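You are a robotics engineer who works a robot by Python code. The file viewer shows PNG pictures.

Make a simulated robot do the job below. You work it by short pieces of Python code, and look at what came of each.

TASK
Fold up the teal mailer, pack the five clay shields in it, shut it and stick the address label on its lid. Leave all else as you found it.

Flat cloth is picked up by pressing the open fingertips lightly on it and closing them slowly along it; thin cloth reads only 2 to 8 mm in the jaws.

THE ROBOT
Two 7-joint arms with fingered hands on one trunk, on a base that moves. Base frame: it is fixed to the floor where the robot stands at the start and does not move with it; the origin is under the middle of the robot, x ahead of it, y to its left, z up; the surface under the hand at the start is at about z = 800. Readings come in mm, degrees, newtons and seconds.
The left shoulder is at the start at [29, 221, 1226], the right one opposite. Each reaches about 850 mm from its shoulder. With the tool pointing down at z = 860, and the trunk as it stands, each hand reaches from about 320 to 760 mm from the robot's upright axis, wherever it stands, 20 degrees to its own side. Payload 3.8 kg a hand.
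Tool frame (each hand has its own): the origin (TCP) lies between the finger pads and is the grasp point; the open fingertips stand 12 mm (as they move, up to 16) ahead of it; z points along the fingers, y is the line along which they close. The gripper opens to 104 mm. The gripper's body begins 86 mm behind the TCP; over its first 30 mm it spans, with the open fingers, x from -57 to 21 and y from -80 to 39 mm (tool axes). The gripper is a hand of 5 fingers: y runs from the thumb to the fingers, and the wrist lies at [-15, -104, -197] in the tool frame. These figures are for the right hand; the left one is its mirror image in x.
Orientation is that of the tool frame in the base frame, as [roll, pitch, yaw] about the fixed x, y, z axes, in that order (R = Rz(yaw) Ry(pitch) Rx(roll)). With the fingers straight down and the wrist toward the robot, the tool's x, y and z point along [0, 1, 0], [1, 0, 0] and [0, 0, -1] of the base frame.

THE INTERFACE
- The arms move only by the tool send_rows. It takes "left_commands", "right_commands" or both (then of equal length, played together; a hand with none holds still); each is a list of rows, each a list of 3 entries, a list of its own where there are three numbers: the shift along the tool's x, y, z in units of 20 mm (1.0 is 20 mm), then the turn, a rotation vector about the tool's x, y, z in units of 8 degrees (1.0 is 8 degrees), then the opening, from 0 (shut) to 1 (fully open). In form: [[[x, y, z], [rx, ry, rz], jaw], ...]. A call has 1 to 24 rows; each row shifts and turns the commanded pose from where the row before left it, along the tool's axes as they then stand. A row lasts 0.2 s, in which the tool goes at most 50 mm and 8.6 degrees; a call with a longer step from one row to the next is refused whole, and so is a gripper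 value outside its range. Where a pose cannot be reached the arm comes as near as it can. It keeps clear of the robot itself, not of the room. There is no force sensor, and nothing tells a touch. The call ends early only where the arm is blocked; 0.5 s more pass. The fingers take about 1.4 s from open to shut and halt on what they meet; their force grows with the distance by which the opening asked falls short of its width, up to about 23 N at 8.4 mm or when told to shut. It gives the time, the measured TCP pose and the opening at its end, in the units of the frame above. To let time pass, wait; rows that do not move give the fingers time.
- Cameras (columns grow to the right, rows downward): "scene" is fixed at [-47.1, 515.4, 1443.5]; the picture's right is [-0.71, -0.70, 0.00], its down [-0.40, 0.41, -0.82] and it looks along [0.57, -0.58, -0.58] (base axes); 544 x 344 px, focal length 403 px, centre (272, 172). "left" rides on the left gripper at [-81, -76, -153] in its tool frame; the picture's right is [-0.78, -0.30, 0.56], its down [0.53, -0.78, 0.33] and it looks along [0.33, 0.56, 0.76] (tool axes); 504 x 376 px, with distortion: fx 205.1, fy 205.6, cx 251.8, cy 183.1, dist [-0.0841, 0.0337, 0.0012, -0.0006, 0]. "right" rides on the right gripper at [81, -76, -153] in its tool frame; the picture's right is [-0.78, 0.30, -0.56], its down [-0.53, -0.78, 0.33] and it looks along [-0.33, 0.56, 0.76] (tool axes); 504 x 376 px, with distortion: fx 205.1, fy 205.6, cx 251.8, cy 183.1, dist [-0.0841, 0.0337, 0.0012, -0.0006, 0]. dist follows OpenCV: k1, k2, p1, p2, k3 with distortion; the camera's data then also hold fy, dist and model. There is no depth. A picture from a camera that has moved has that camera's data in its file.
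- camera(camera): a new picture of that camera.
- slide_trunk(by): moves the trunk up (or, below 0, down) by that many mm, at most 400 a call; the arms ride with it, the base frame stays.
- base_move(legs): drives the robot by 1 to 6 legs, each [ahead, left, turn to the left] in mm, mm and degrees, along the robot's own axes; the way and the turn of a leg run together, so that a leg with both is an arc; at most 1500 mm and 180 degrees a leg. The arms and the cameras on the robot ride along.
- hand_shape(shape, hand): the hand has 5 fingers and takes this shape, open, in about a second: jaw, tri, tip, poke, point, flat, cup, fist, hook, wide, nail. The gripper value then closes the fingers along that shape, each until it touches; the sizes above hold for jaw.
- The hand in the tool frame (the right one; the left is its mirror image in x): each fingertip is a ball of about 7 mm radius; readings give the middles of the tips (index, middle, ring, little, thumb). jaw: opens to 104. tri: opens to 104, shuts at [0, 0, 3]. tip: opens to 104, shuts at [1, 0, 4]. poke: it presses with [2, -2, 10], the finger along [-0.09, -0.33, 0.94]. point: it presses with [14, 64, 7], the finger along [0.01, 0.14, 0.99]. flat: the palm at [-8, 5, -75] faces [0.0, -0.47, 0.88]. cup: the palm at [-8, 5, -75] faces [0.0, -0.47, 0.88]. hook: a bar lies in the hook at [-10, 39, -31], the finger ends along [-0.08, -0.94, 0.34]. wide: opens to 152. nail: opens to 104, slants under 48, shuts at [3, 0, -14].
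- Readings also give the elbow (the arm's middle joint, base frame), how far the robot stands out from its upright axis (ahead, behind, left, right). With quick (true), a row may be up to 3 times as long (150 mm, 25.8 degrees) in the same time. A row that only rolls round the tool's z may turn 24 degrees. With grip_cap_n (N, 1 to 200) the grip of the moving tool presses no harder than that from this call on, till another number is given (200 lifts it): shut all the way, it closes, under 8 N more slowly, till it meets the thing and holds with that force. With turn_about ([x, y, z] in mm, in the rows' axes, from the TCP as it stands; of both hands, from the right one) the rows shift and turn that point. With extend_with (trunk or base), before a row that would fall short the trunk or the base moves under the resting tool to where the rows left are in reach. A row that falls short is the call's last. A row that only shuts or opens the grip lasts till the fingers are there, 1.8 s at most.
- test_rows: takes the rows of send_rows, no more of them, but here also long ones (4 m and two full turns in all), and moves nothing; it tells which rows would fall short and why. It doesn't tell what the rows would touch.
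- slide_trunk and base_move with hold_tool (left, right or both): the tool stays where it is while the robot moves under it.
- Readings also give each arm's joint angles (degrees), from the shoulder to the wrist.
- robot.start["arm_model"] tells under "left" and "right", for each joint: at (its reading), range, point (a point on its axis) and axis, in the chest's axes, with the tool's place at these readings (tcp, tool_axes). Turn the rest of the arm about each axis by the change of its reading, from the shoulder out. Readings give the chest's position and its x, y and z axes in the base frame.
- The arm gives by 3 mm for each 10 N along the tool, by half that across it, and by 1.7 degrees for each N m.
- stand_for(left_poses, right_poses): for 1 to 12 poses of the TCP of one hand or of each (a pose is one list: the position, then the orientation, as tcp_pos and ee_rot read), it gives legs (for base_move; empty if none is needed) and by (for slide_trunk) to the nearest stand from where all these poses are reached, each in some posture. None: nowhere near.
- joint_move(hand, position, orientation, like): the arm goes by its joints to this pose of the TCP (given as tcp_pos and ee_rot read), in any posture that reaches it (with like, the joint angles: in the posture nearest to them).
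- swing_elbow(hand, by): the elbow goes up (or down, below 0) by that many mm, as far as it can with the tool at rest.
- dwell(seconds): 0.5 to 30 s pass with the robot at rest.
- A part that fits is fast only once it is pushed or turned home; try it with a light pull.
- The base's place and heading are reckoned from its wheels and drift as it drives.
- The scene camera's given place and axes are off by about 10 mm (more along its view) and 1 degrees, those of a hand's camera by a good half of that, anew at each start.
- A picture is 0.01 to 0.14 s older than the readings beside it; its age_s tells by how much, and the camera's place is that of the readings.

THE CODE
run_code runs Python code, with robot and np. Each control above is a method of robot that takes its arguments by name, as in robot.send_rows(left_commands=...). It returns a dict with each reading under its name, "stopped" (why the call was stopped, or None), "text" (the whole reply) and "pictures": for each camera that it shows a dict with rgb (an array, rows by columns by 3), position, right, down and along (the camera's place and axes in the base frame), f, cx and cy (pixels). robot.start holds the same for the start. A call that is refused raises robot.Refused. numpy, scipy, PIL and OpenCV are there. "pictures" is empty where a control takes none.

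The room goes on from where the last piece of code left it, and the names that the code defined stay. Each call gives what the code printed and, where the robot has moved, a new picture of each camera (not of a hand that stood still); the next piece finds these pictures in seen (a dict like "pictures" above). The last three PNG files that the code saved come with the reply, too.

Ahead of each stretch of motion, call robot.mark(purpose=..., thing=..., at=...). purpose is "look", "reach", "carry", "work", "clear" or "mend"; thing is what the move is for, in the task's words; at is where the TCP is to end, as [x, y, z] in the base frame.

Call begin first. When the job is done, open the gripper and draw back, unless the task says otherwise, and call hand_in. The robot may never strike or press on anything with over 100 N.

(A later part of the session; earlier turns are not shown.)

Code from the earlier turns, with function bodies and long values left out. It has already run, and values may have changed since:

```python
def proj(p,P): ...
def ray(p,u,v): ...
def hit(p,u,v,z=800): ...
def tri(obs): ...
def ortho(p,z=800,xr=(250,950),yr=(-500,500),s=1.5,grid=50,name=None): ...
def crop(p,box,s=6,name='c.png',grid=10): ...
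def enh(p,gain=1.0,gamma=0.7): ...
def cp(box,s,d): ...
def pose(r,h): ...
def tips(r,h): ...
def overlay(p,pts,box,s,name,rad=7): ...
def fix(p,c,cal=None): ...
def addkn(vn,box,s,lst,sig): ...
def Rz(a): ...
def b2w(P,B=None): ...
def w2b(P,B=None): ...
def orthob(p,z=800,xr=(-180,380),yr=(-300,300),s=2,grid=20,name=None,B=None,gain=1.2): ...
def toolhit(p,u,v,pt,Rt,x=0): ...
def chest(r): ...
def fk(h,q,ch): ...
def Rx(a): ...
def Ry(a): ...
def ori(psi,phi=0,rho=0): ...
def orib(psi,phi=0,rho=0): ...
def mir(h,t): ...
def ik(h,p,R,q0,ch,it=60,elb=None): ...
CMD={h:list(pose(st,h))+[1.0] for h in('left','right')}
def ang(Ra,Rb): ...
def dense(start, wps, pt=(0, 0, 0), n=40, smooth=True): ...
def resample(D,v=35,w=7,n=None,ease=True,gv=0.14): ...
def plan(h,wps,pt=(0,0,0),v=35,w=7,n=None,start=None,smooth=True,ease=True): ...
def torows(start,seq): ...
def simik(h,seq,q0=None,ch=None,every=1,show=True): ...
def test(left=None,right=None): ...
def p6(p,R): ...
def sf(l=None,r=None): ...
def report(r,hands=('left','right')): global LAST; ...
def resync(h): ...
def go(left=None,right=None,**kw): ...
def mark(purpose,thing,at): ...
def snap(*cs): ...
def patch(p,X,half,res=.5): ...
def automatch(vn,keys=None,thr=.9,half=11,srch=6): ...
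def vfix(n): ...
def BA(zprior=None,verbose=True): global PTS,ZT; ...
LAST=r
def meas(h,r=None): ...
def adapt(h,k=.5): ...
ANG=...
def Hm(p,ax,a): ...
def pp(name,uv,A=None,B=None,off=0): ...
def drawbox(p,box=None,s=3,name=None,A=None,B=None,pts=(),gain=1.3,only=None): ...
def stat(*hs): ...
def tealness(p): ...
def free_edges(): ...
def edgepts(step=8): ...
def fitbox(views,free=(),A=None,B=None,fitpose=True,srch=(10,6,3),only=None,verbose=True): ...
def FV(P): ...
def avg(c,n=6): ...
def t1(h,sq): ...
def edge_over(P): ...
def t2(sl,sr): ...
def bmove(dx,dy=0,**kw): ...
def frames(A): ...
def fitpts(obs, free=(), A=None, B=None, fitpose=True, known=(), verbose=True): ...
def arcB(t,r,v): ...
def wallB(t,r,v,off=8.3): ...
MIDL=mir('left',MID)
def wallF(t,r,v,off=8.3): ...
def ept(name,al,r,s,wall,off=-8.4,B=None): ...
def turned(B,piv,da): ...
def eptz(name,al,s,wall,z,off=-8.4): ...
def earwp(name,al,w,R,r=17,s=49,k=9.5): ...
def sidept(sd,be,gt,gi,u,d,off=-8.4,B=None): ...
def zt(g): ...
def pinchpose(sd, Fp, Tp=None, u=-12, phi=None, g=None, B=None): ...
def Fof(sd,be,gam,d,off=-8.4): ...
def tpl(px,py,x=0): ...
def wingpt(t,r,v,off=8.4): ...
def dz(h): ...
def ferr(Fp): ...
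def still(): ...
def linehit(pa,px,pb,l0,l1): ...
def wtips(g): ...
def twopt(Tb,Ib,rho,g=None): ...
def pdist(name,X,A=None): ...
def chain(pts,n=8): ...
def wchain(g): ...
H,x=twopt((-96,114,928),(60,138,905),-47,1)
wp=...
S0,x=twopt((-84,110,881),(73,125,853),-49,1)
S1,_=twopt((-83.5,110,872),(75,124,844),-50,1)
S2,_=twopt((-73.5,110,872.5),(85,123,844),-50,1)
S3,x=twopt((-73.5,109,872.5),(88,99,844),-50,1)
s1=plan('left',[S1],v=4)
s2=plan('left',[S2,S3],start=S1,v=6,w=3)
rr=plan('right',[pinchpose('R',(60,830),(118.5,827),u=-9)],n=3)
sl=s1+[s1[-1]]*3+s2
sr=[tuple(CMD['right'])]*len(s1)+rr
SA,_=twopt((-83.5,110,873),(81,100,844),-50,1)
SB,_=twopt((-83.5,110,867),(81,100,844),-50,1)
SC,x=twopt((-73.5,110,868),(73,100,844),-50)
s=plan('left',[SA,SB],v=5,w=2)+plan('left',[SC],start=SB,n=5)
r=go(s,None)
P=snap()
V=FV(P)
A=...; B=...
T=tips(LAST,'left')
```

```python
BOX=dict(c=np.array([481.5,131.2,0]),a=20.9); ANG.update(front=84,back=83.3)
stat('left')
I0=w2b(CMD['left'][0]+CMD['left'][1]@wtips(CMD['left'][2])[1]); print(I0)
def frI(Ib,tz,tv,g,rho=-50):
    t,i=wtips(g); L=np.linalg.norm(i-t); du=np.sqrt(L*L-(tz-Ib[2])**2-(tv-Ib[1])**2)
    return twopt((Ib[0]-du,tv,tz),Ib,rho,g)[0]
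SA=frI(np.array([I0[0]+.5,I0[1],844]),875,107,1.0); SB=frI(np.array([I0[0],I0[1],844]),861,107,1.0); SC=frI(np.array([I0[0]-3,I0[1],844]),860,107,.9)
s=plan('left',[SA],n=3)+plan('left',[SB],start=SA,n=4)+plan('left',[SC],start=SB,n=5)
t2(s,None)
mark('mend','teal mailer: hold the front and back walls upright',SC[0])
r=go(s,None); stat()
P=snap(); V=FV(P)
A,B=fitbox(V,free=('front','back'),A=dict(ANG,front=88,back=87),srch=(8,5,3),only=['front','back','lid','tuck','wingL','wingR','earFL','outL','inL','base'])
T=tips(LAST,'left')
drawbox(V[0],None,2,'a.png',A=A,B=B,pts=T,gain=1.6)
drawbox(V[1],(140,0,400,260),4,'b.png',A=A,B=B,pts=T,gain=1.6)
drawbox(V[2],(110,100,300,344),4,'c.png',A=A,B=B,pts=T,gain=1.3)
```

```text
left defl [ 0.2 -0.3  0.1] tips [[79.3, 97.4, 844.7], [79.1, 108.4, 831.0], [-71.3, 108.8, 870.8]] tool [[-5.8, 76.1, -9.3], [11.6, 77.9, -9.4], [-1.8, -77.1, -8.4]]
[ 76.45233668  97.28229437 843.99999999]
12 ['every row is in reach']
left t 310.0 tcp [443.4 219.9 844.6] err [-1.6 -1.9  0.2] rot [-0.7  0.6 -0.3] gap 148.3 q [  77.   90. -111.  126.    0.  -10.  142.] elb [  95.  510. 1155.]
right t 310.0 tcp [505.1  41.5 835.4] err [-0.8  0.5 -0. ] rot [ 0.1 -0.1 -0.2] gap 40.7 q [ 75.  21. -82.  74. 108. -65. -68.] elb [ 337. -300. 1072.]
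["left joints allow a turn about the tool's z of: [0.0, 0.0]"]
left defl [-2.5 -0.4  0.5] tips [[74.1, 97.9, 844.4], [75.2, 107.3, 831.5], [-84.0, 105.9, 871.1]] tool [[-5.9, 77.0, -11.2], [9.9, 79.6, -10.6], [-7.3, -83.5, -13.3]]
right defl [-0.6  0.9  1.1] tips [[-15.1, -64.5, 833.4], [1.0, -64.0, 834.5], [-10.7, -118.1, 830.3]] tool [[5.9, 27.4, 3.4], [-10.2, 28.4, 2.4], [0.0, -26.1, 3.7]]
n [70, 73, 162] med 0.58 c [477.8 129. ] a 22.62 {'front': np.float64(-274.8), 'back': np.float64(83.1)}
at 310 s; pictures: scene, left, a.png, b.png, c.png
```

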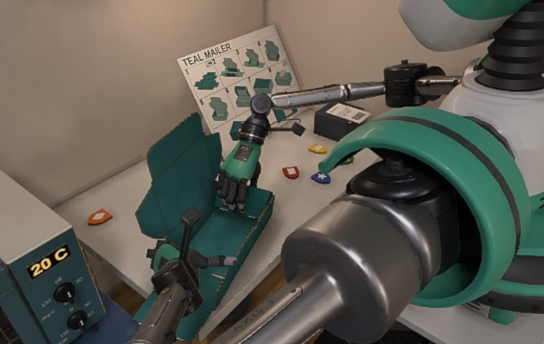

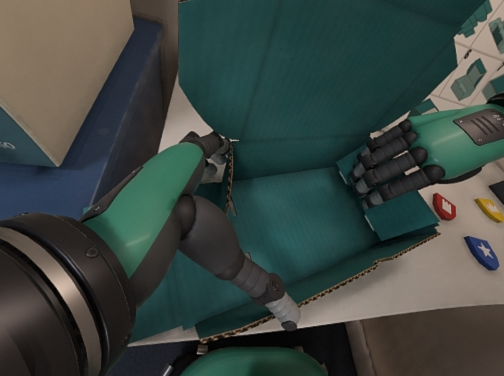

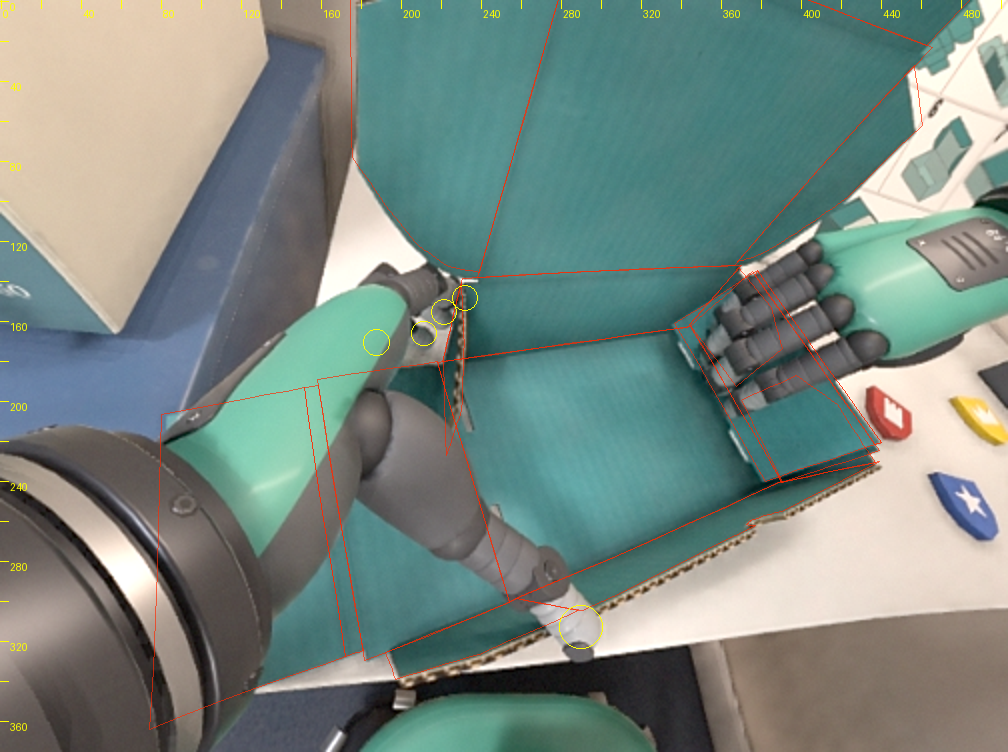

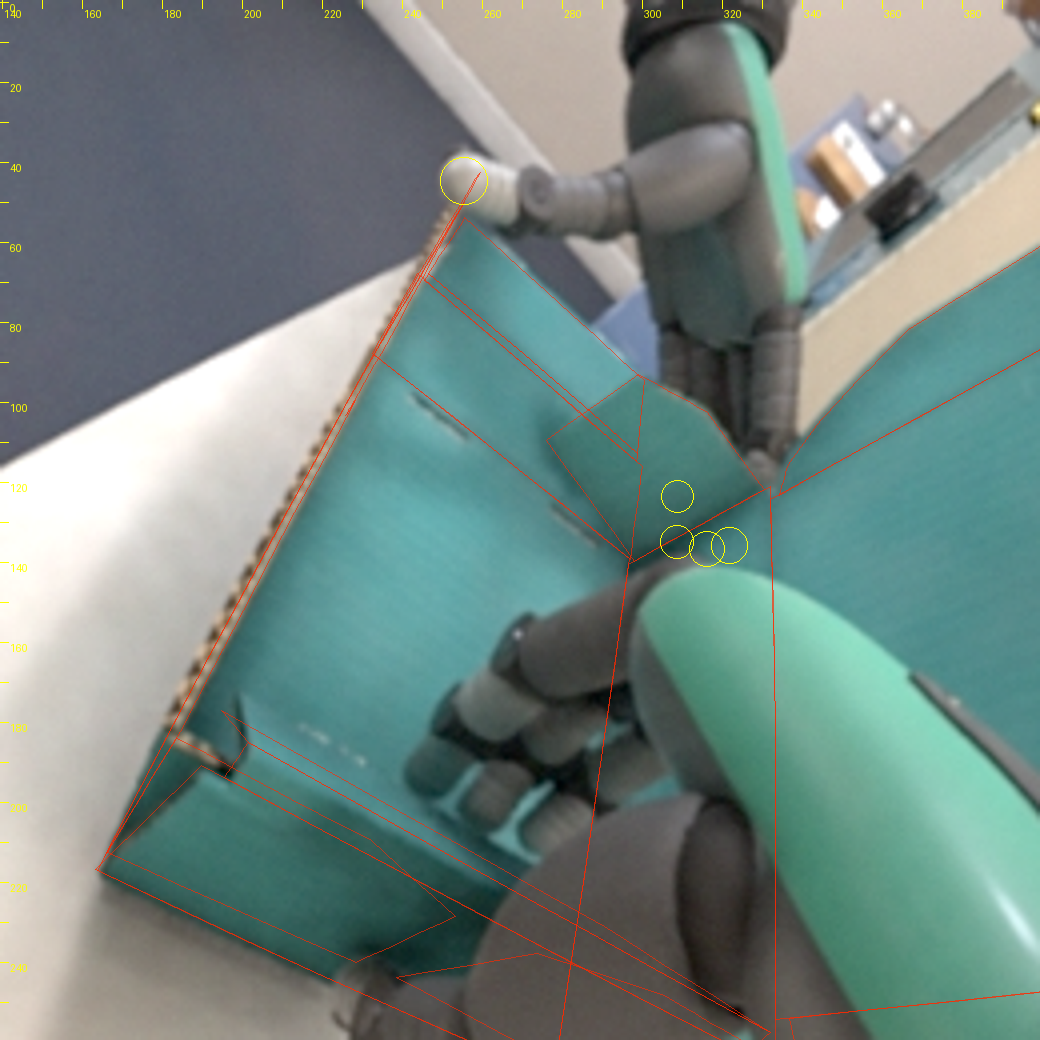

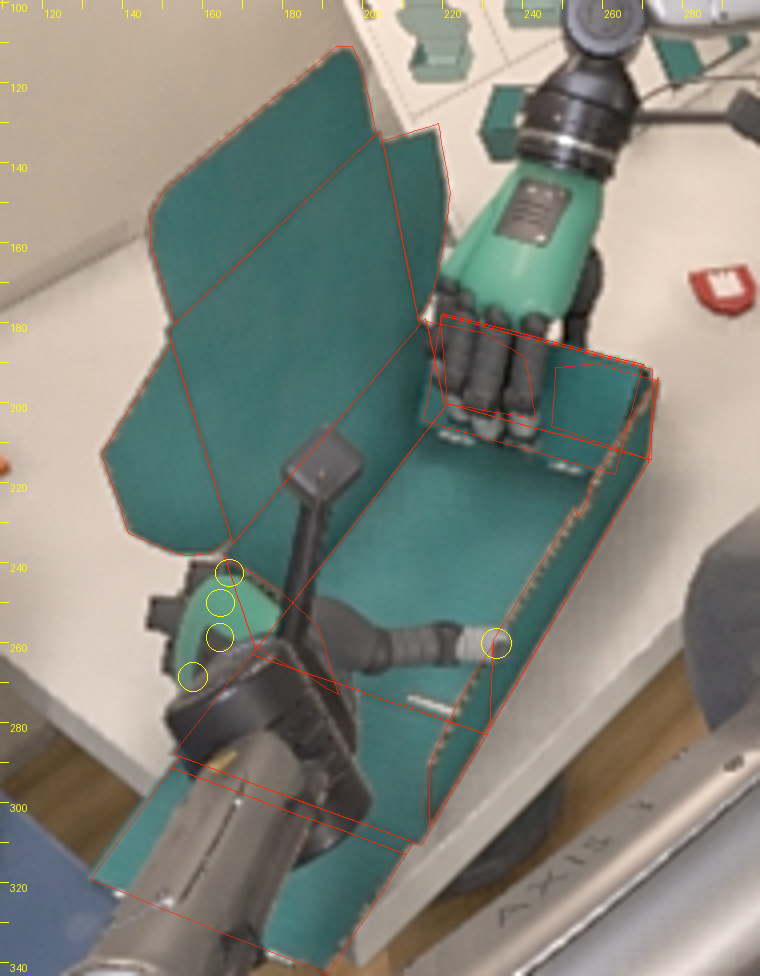

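```python
A['front']+=360; BOX=B; ANG.update(A)
r=go([tuple(CMD['left'])]*5,None); stat()
P=snap(); V=FV(P)
WALLS=['front','back','lid','tuck','wingL','wingR','earFL','outL','inL','base']
A,B=fitbox(V,free=('front','back'),A=dict(ANG,front=87,back=86),srch=(6,4,3),only=WALLS)
T=tips(LAST,'left')
drawbox(V[0],None,2,'a.png',A=A,B=B,pts=T,gain=1.6)
drawbox(V[1],(140,0,400,260),4,'b.png',A=A,B=B,pts=T,gain=1.6)
```

```text
left t 311.7 tcp [442.3 220.3 844.9] err [-2.7 -1.5  0.5] rot [-1.1  0.8 -0.4] gap 141.3 q [  77.   91. -111.  125.    2.   -9.  140.] elb [  95.  513. 1157.]
right t 311.7 tcp [504.8  41.7 835.4] err [-1.1  0.7 -0. ] rot [ 0.1 -0.1 -0.2] gap 41.4 q [ 75.  21. -82.  74. 108. -65. -68.] elb [ 334. -303. 1072.]
["left joints allow a turn about the tool's z of: [0.0, 0.0]"]
left defl [-2.8  0.4  1. ] tips [[75.9, 94.4, 843.0], [79.6, 106.1, 829.6], [-74.2, 107.7, 870.8]] tool [[-6.1, 73.0, -7.9], [11.4, 77.8, -9.2], [-8.2, -80.2, -11.3]]
right defl [-0.9  1.1  0.6] tips [[-12.9, -63.2, 833.4], [3.2, -63.2, 834.5], [-10.1, -116.8, 830.3]] tool [[5.9, 27.4, 3.4], [-10.2, 28.4, 2.4], [0.0, -26.1, 3.7]]
n [53, 94, 146] med 0.50 c [479. 129.] a 22.13 {'front': np.float64(90.9), 'back': np.float64(90.6)}
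at 312 s; pictures: scene, left, a.png, b.png
```

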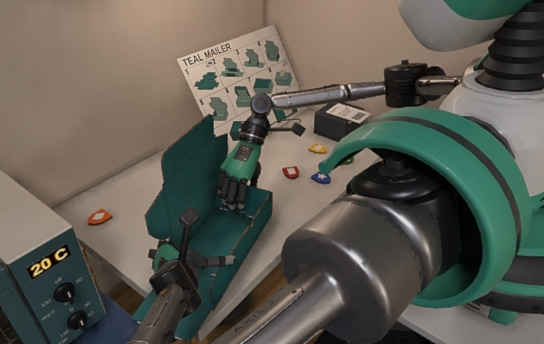

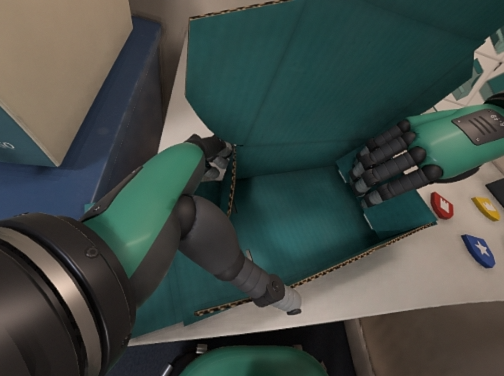

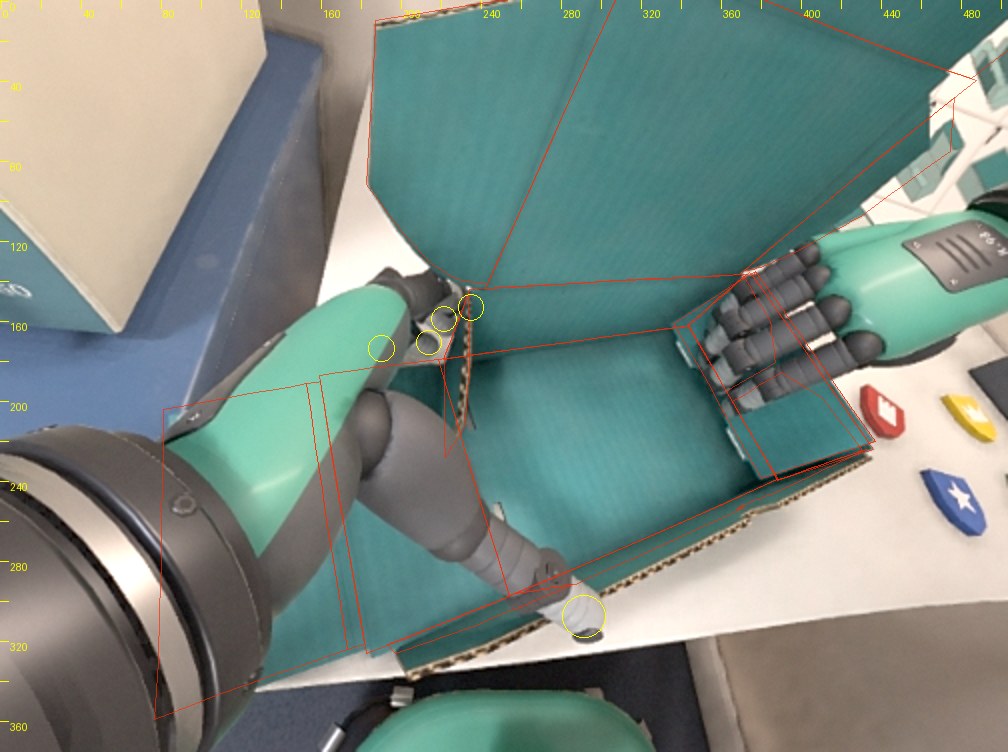

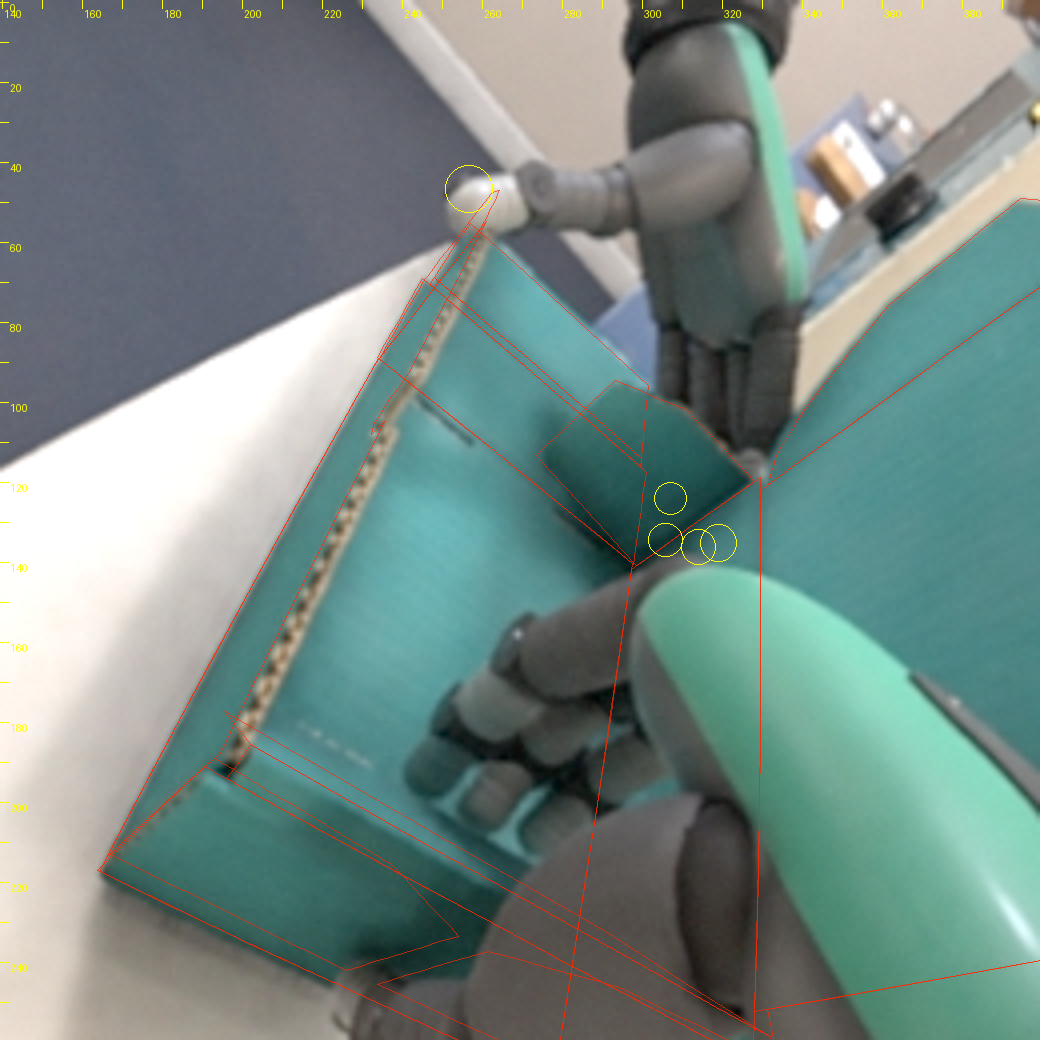

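```python
BOX=B; ANG.update(A)
Rp=orib(90,0)
wp=[pinchpose('R',(71,825),(118,824),u=-10),pinchpose('R',(84,820),(118,820),u=-10),(b2w((-10,-105,823)),Rp,0.0)]
s=plan('right',wp,v=6); s+= [s[-1]]*4
print(len(s),np.round([x[2] for x in s],2))
mark('work','teal mailer: press the right inner wall out against the ears',s[-1][0])
r=go(None,s); stat()
P=snap(); V=FV(P)
A,B=fitbox(V,free=('front','back'),srch=(6,4,3),only=WALLS)
crop(enh(V[0],2),(320,110,450,260),6,'a.png',grid=10)
crop(enh(V[1],1.8),(150,140,310,280),6,'b.png',grid=10)
crop(enh(V[2],1.5),(200,160,290,240),10,'c.png',grid=10)
```

```text
9 [0.36 0.27 0.19 0.06 0.   0.   0.   0.   0.  ]
left t 314.4 tcp [444.1 221.3 845.1] err [-0.9 -0.5  0.7] rot [-0.6  0.2  0.1] gap 139.9 q [  77.   91. -111.  126.   -0.  -10.  142.] elb [  93.  513. 1155.]
right t 314.4 tcp [509.4  27.8 828.3] err [ 0.1 -0.2  5.3] rot [ 0.2 -0.1 -0. ] gap 17.1 q [ 76.  21. -85.  72. 108. -66. -71.] elb [ 338. -299. 1078.]
["right joints allow a turn about the tool's z of: [230.0, -70.0]"]
left defl [-1.4 -0.7  0.9] tips [[76.8, 96.9, 843.3], [77.6, 107.5, 830.2], [-73.0, 106.7, 868.1]] tool [[-5.2, 73.8, -7.8], [11.6, 75.8, -8.0], [-7.0, -78.4, -10.1]]
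right defl [ 0.3 -0.8  5.9] tips [[-15.1, -92.9, 826.8], [0.4, -92.1, 827.1], [-10.3, -110.9, 828.0]] tool [[5.2, 12.4, 1.5], [-10.3, 13.2, 1.3], [0.4, -5.6, 0.3]]
n [57, 96, 148] med 0.48 c [478.2 133.2] a 21.60 {'front': np.float64(92.4), 'back': np.float64(90.5)}
at 314 s; pictures: scene, right, left, a.png, b.png, c.png
```

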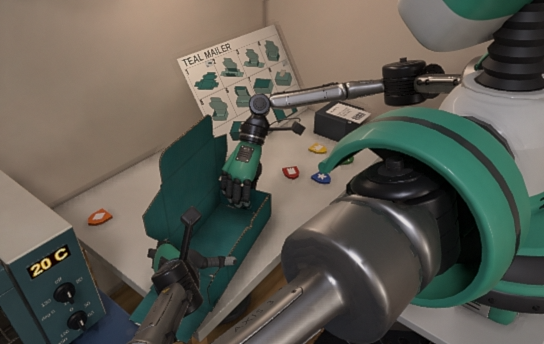

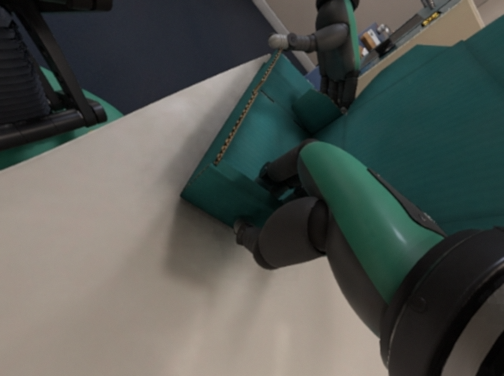

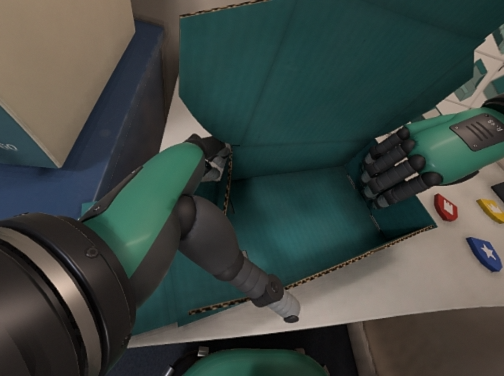

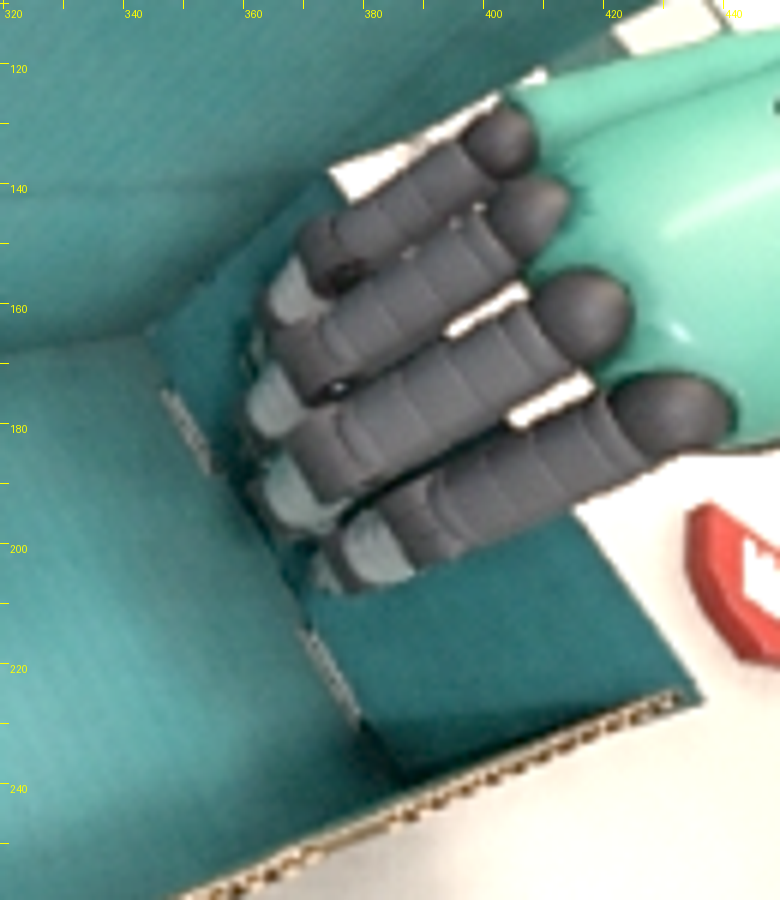

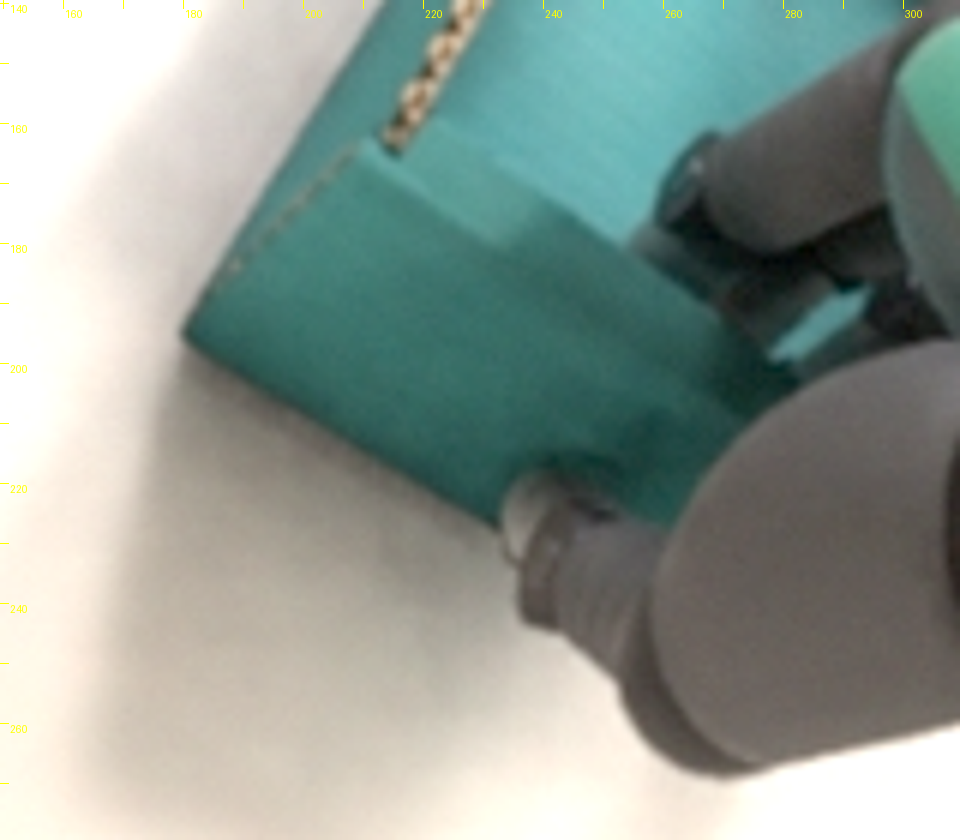

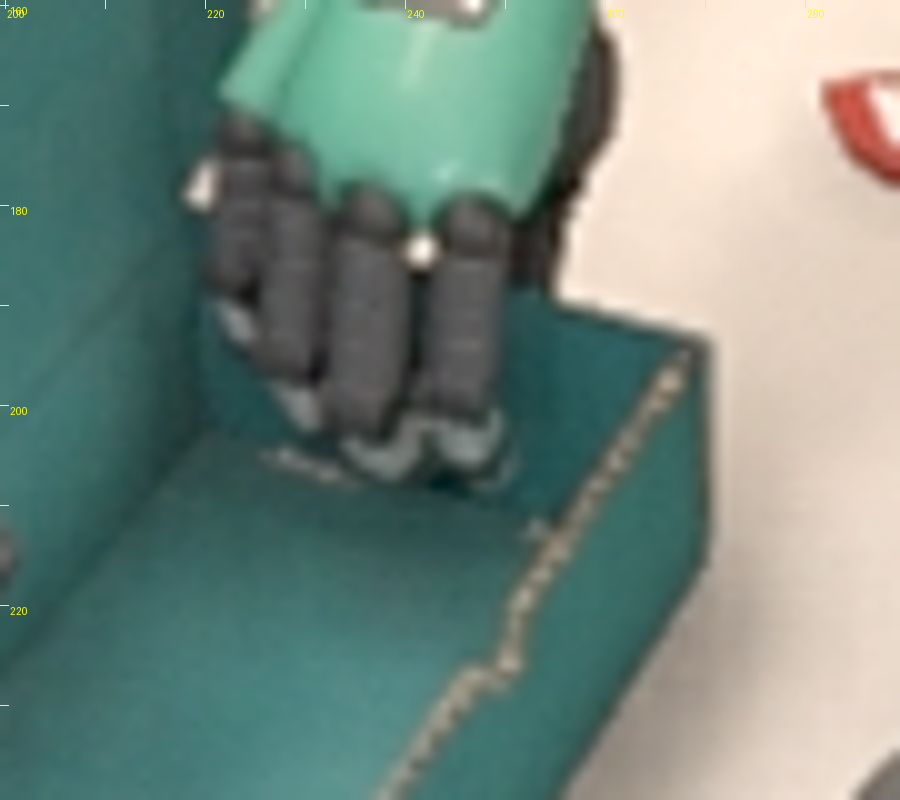

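```python
P0=V
BOX=B; ANG.update(A)
p=CMD['right'][0].copy()
s=plan('right',[(p+[0,0,-9],Rp,0.0)],n=4); s+=[s[-1]]*2
mark('work','teal mailer: press the right inner wall down into its slots',s[-1][0])
r=go(None,s); stat()
P=snap(); V=FV(P)
from PIL import Image
def side(ims,name):
    w=sum(i.width for i in ims); h=max(i.height for i in ims); o=Image.new('RGB',(w,h)); x=0
    for i in ims: o.paste(i,(x,0)); x+=i.width
    o.save(name)
side([crop(enh(p[0],2.4),(335,160,395,245),10,None,grid=10) for p in (P0,V)],'a.png')
side([crop(enh(p[1],2.2),(195,145,265,215),9,None,grid=10) for p in (P0,V)],'b.png')
side([crop(enh(p[2],1.8),(215,180,275,230),10,None,grid=10) for p in (P0,V)],'c.png')
```

```text
left t 316.1 tcp [443.  219.8 844. ] err [-2.  -2.  -0.4] rot [-0.4  0.2  0. ] gap 136.3 q [  77.   91. -111.  126.   -1.  -10.  142.] elb [  93.  513. 1155.]
right t 316.1 tcp [509.3  29.1 825.8] err [ 0.   1.1 11.8] rot [ 0.7 -0.4  0.2] gap 15.8 q [ 76.  21. -84.  71. 108. -66. -72.] elb [ 337. -297. 1074.]
["right joints allow a turn about the tool's z of: [240.0, -60.0]"]
left defl [-2.4 -1.1  0.4] tips [[74.2, 92.6, 842.3], [74.2, 103.1, 829.2], [-74.8, 98.6, 864.8]] tool [[-5.1, 74.5, -8.1], [11.6, 75.8, -8.0], [-7.0, -76.3, -7.3]]
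right defl [ 1.1  0.3 12. ] tips [[-15.4, -96.3, 824.7], [0.7, -94.9, 824.7], [-10.4, -114.4, 825.5]] tool [[5.8, 12.0, 1.1], [-10.3, 13.2, 1.3], [1.0, -6.2, 0.2]]
at 316 s; pictures: scene, left, a.png, b.png, c.png
```

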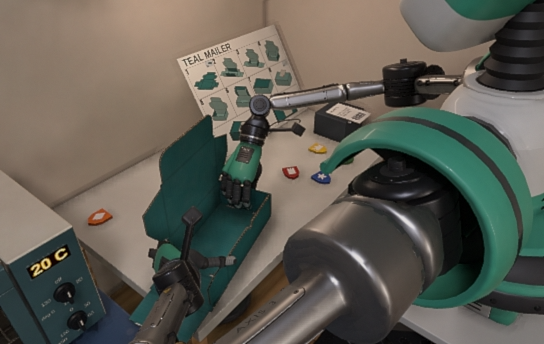

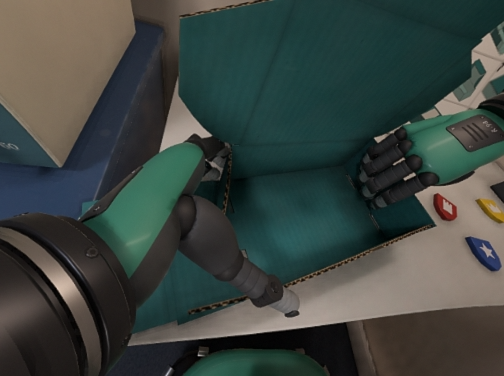

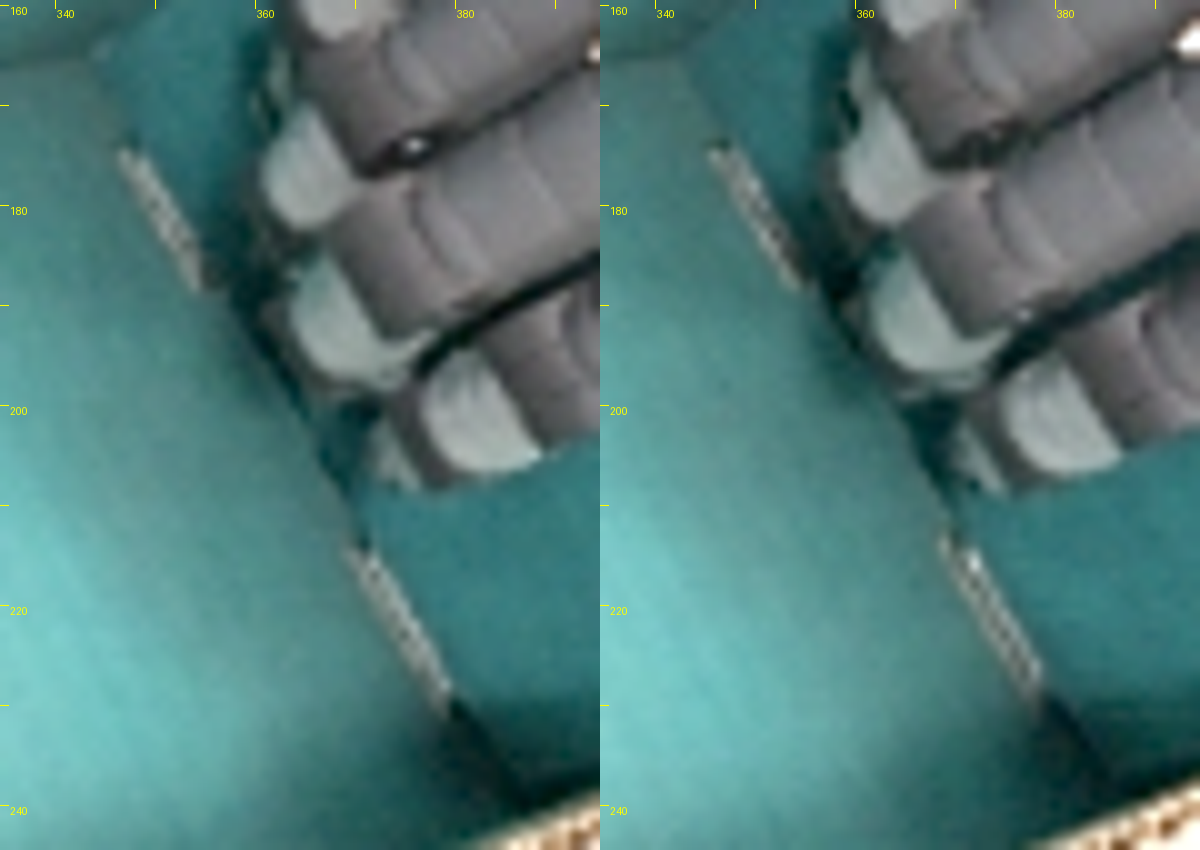

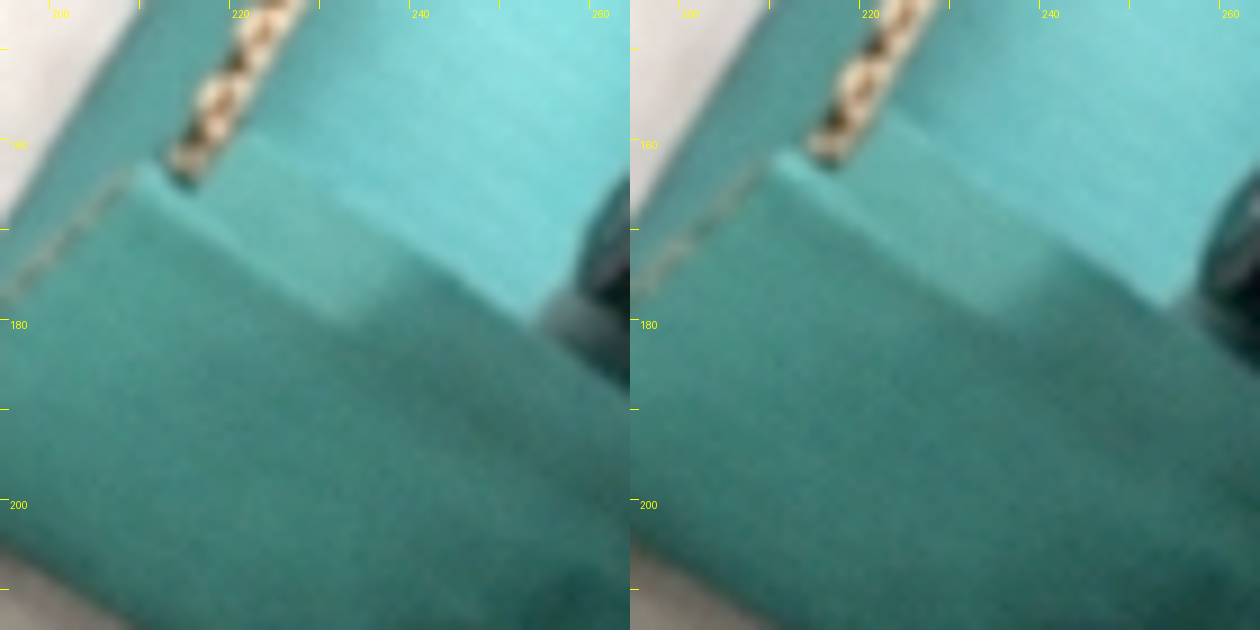

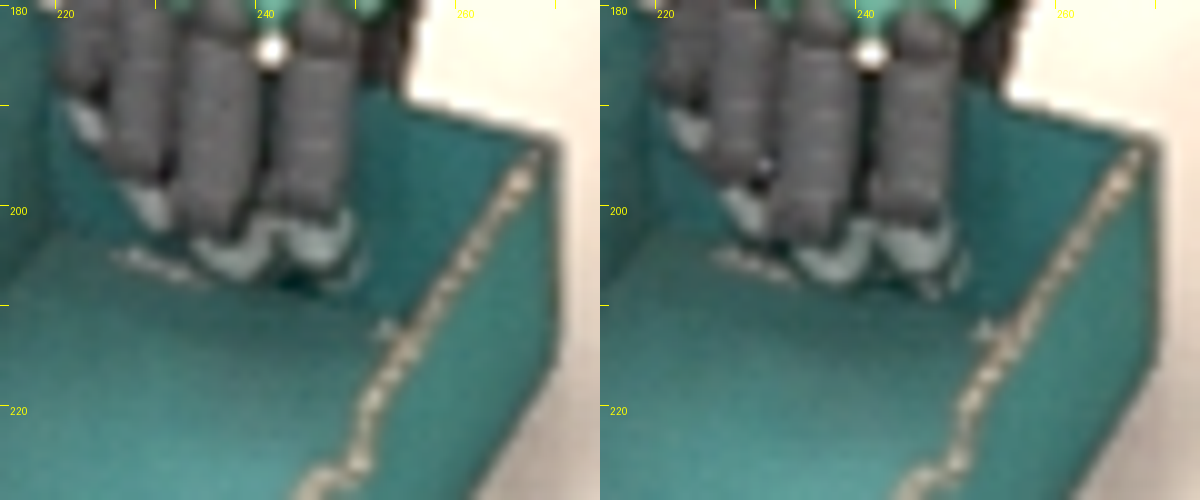

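```python
P1=V
pl,Rl,gl=CMD['left']
sl=plan('left',[(pl,Rl,.95)],n=4)
sr=plan('right',[(p+[0,0,0],Rp,0.0)],n=3)
sr+=[sr[-1]]*2+plan('right',[(p+b2w((0,7,3))-b2w((0,0,0)),Rp,0.24)],start=sr[-1],n=5)+[]
sr+=[sr[-1]]*2
mark('work','teal mailer: check that the right tabs hold',sr[-1][0])
r=go(sl,sr); stat()
P=snap(); V=FV(P)
A,B=fitbox(V,free=('front','back'),srch=(6,4,3),only=WALLS)
side([crop(enh(p_[0],2.4),(330,120,450,250),5,None,grid=10) for p_ in (P1,V)],'a.png')
side([crop(enh(p_[1],2.0),(170,135,290,255),5,None,grid=10) for p_ in (P1,V)],'b.png')
side([crop(enh(p_[2],1.8),(215,170,275,230),10,None,grid=10) for p_ in (P1,V)],'c.png')
```

```text
left t 319.2 tcp [445.2 223.2 844. ] err [ 0.2  1.4 -0.4] rot [-0.3  0.2 -0.1] gap 143.8 q [  77.   91. -111.  126.   -1.  -10.  143.] elb [  93.  513. 1155.]
right t 319.2 tcp [506.5  35.3 827.4] err [-0.2  0.8  1.4] rot [0.2 0.1 0.1] gap 24.2 q [ 76.  20. -84.  73. 107. -66. -70.] elb [ 341. -296. 1073.]
["left joints allow a turn about the tool's z of: [0.0, 0.0]", "right joints allow a turn about the tool's z of: [230.0, -70.0]"]
left defl [-0.4  0.8  0.2] tips [[81.7, 97.4, 844.0], [80.7, 106.5, 830.0], [-74.4, 104.1, 867.6]] tool [[-5.0, 78.3, -11.6], [11.6, 78.8, -9.7], [-7.1, -79.7, -11.0]]
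right defl [-1.   1.   1.9] tips [[-16.3, -82.7, 823.8], [1.7, -80.8, 823.1], [-10.7, -116.1, 826.3]] tool [[6.3, 18.8, 3.7], [-11.7, 20.5, 4.4], [1.1, -14.7, 1.0]]
n [60, 91, 154] med 0.48 c [480.  133.7] a 21.39 {'front': np.float64(94.0), 'back': np.float64(85.6)}
at 319 s; pictures: scene, right, left, a.png, b.png, c.png
```

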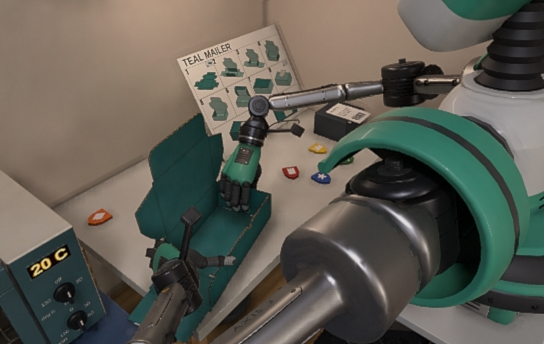

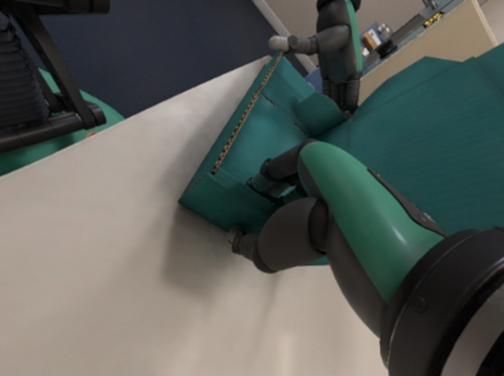

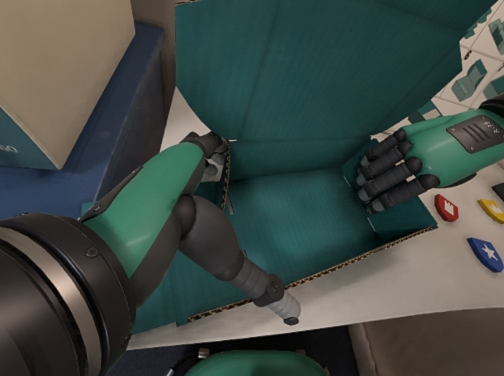

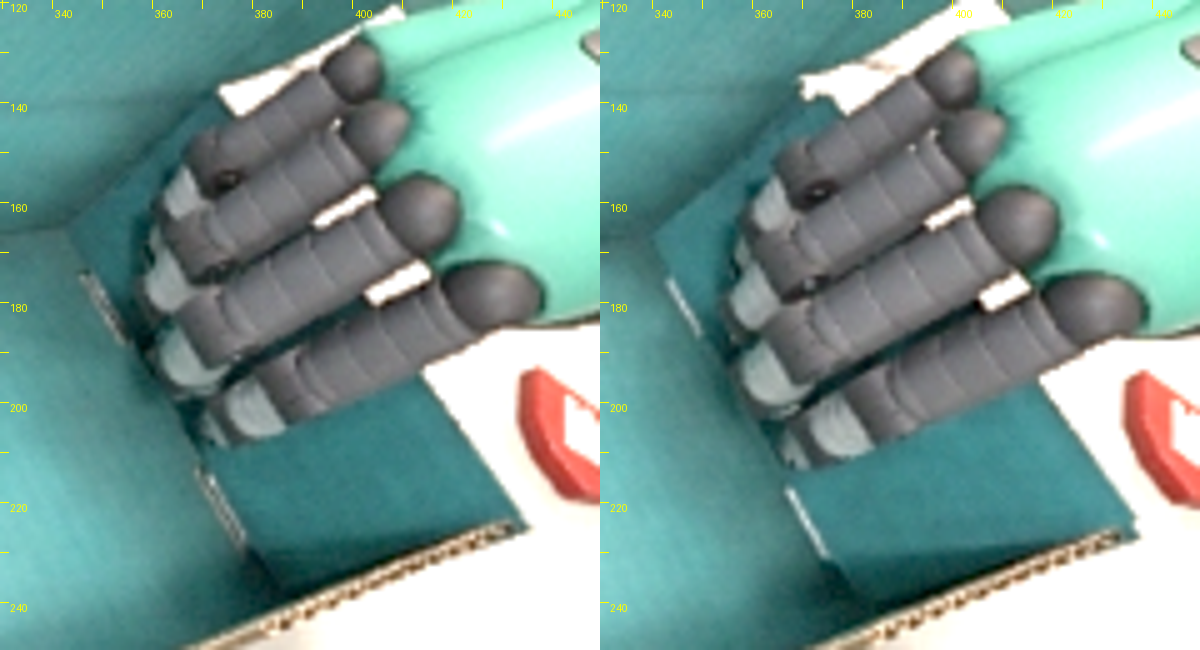

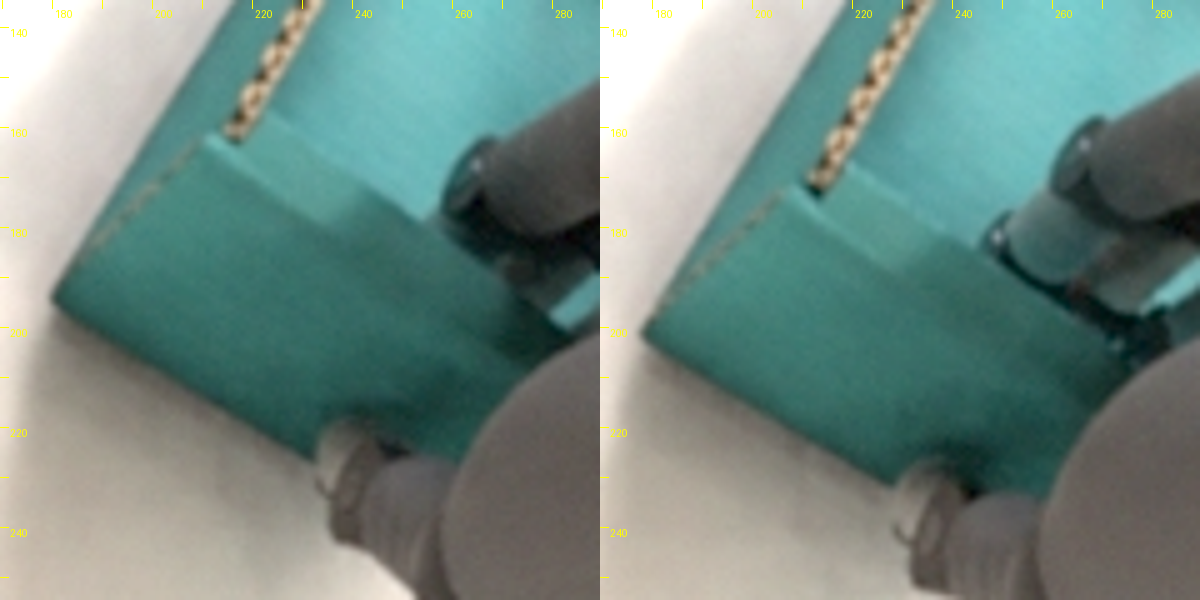

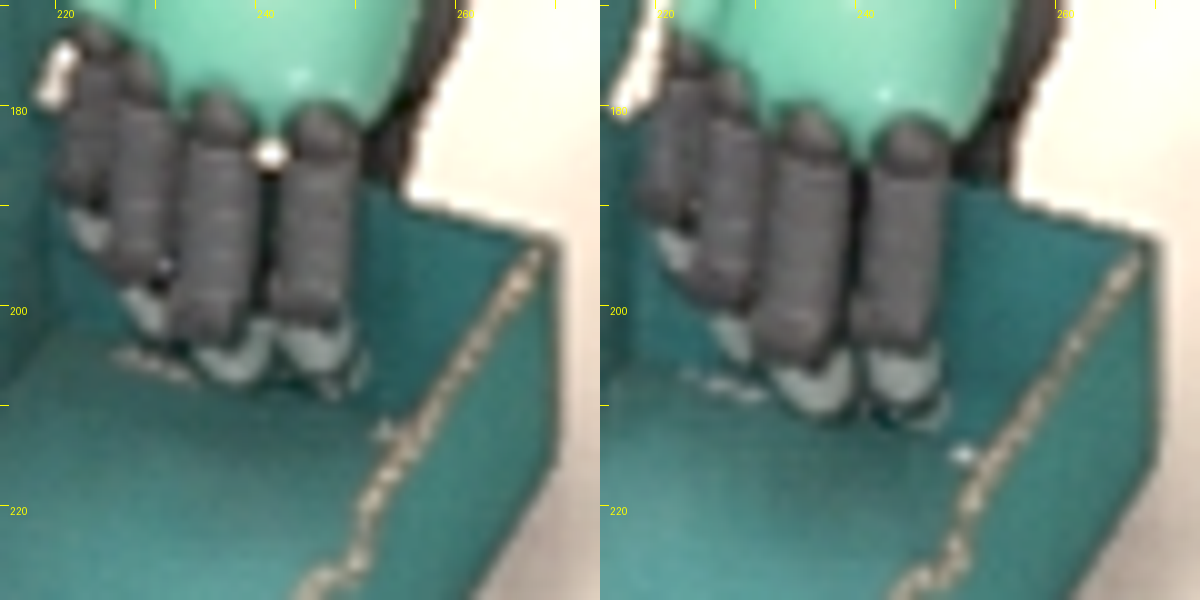

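```python
BOX=dict(c=np.array([479.5,133.5,0]),a=21.5)
db=lambda u,v,z: b2w((u,v,z))-b2w((0,0,0))
sl=plan('left',[(pl+db(-4,0,0),Rl,.92)],n=3)
Rp=orib(90,0)
sr=[tuple(CMD['right'])]*3+plan('right',[(b2w((-8,-105,824)),Rp,0.0)],n=4); sr+=[sr[-1]]*4
mark('work','teal mailer: press the right inner wall out against the ears',sr[-1][0])
r=go(sl,sr); stat()
P=snap(); V=FV(P)
A,B=fitbox(V,free=('front','back'),srch=(6,4,3),only=WALLS)
side([crop(enh(p_[0],2.4),(330,120,450,250),5,None,grid=10) for p_ in (P1,V)],'a.png')
side([crop(enh(p_[1],2.0),(170,135,290,255),5,None,grid=10) for p_ in (P1,V)],'b.png')
```

```text
left t 321.8 tcp [441.5 220.8 844.5] err [0.2 0.5 0.1] rot [-0.4  0.5  0.4] gap 143.2 q [  77.   91. -111.  126.   -0.  -11.  142.] elb [  90.  510. 1157.]
right t 321.8 tcp [511.2  30.9 824.3] err [ 0.7 -2.   0.3] rot [0.  0.  0.1] gap 15.5 q [ 76.  20. -84.  71. 107. -66. -70.] elb [ 341. -295. 1075.]
["left joints allow a turn about the tool's z of: [0.0, 0.0]", "right joints allow a turn about the tool's z of: [240.0, -60.0]"]
left defl [0.7 0.7 0.6] tips [[74.6, 95.9, 842.9], [74.2, 106.6, 829.9], [-78.9, 102.3, 866.3]] tool [[-5.1, 77.2, -9.4], [11.7, 78.3, -9.5], [-5.6, -78.2, -9.5]]
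right defl [-0.6 -1.7 -0. ] tips [[-13.8, -95.0, 823.0], [2.7, -94.3, 822.0], [-8.0, -114.5, 823.3]] tool [[5.7, 12.1, 1.3], [-10.8, 12.8, 2.3], [-0.1, -7.4, 1.0]]
n [50, 93, 157] med 0.48 c [480.2 135.5] a 22.17 {'front': np.float64(93.1), 'back': np.float64(90.6)}
at 322 s; pictures: scene, right, left, a.png, b.png
```

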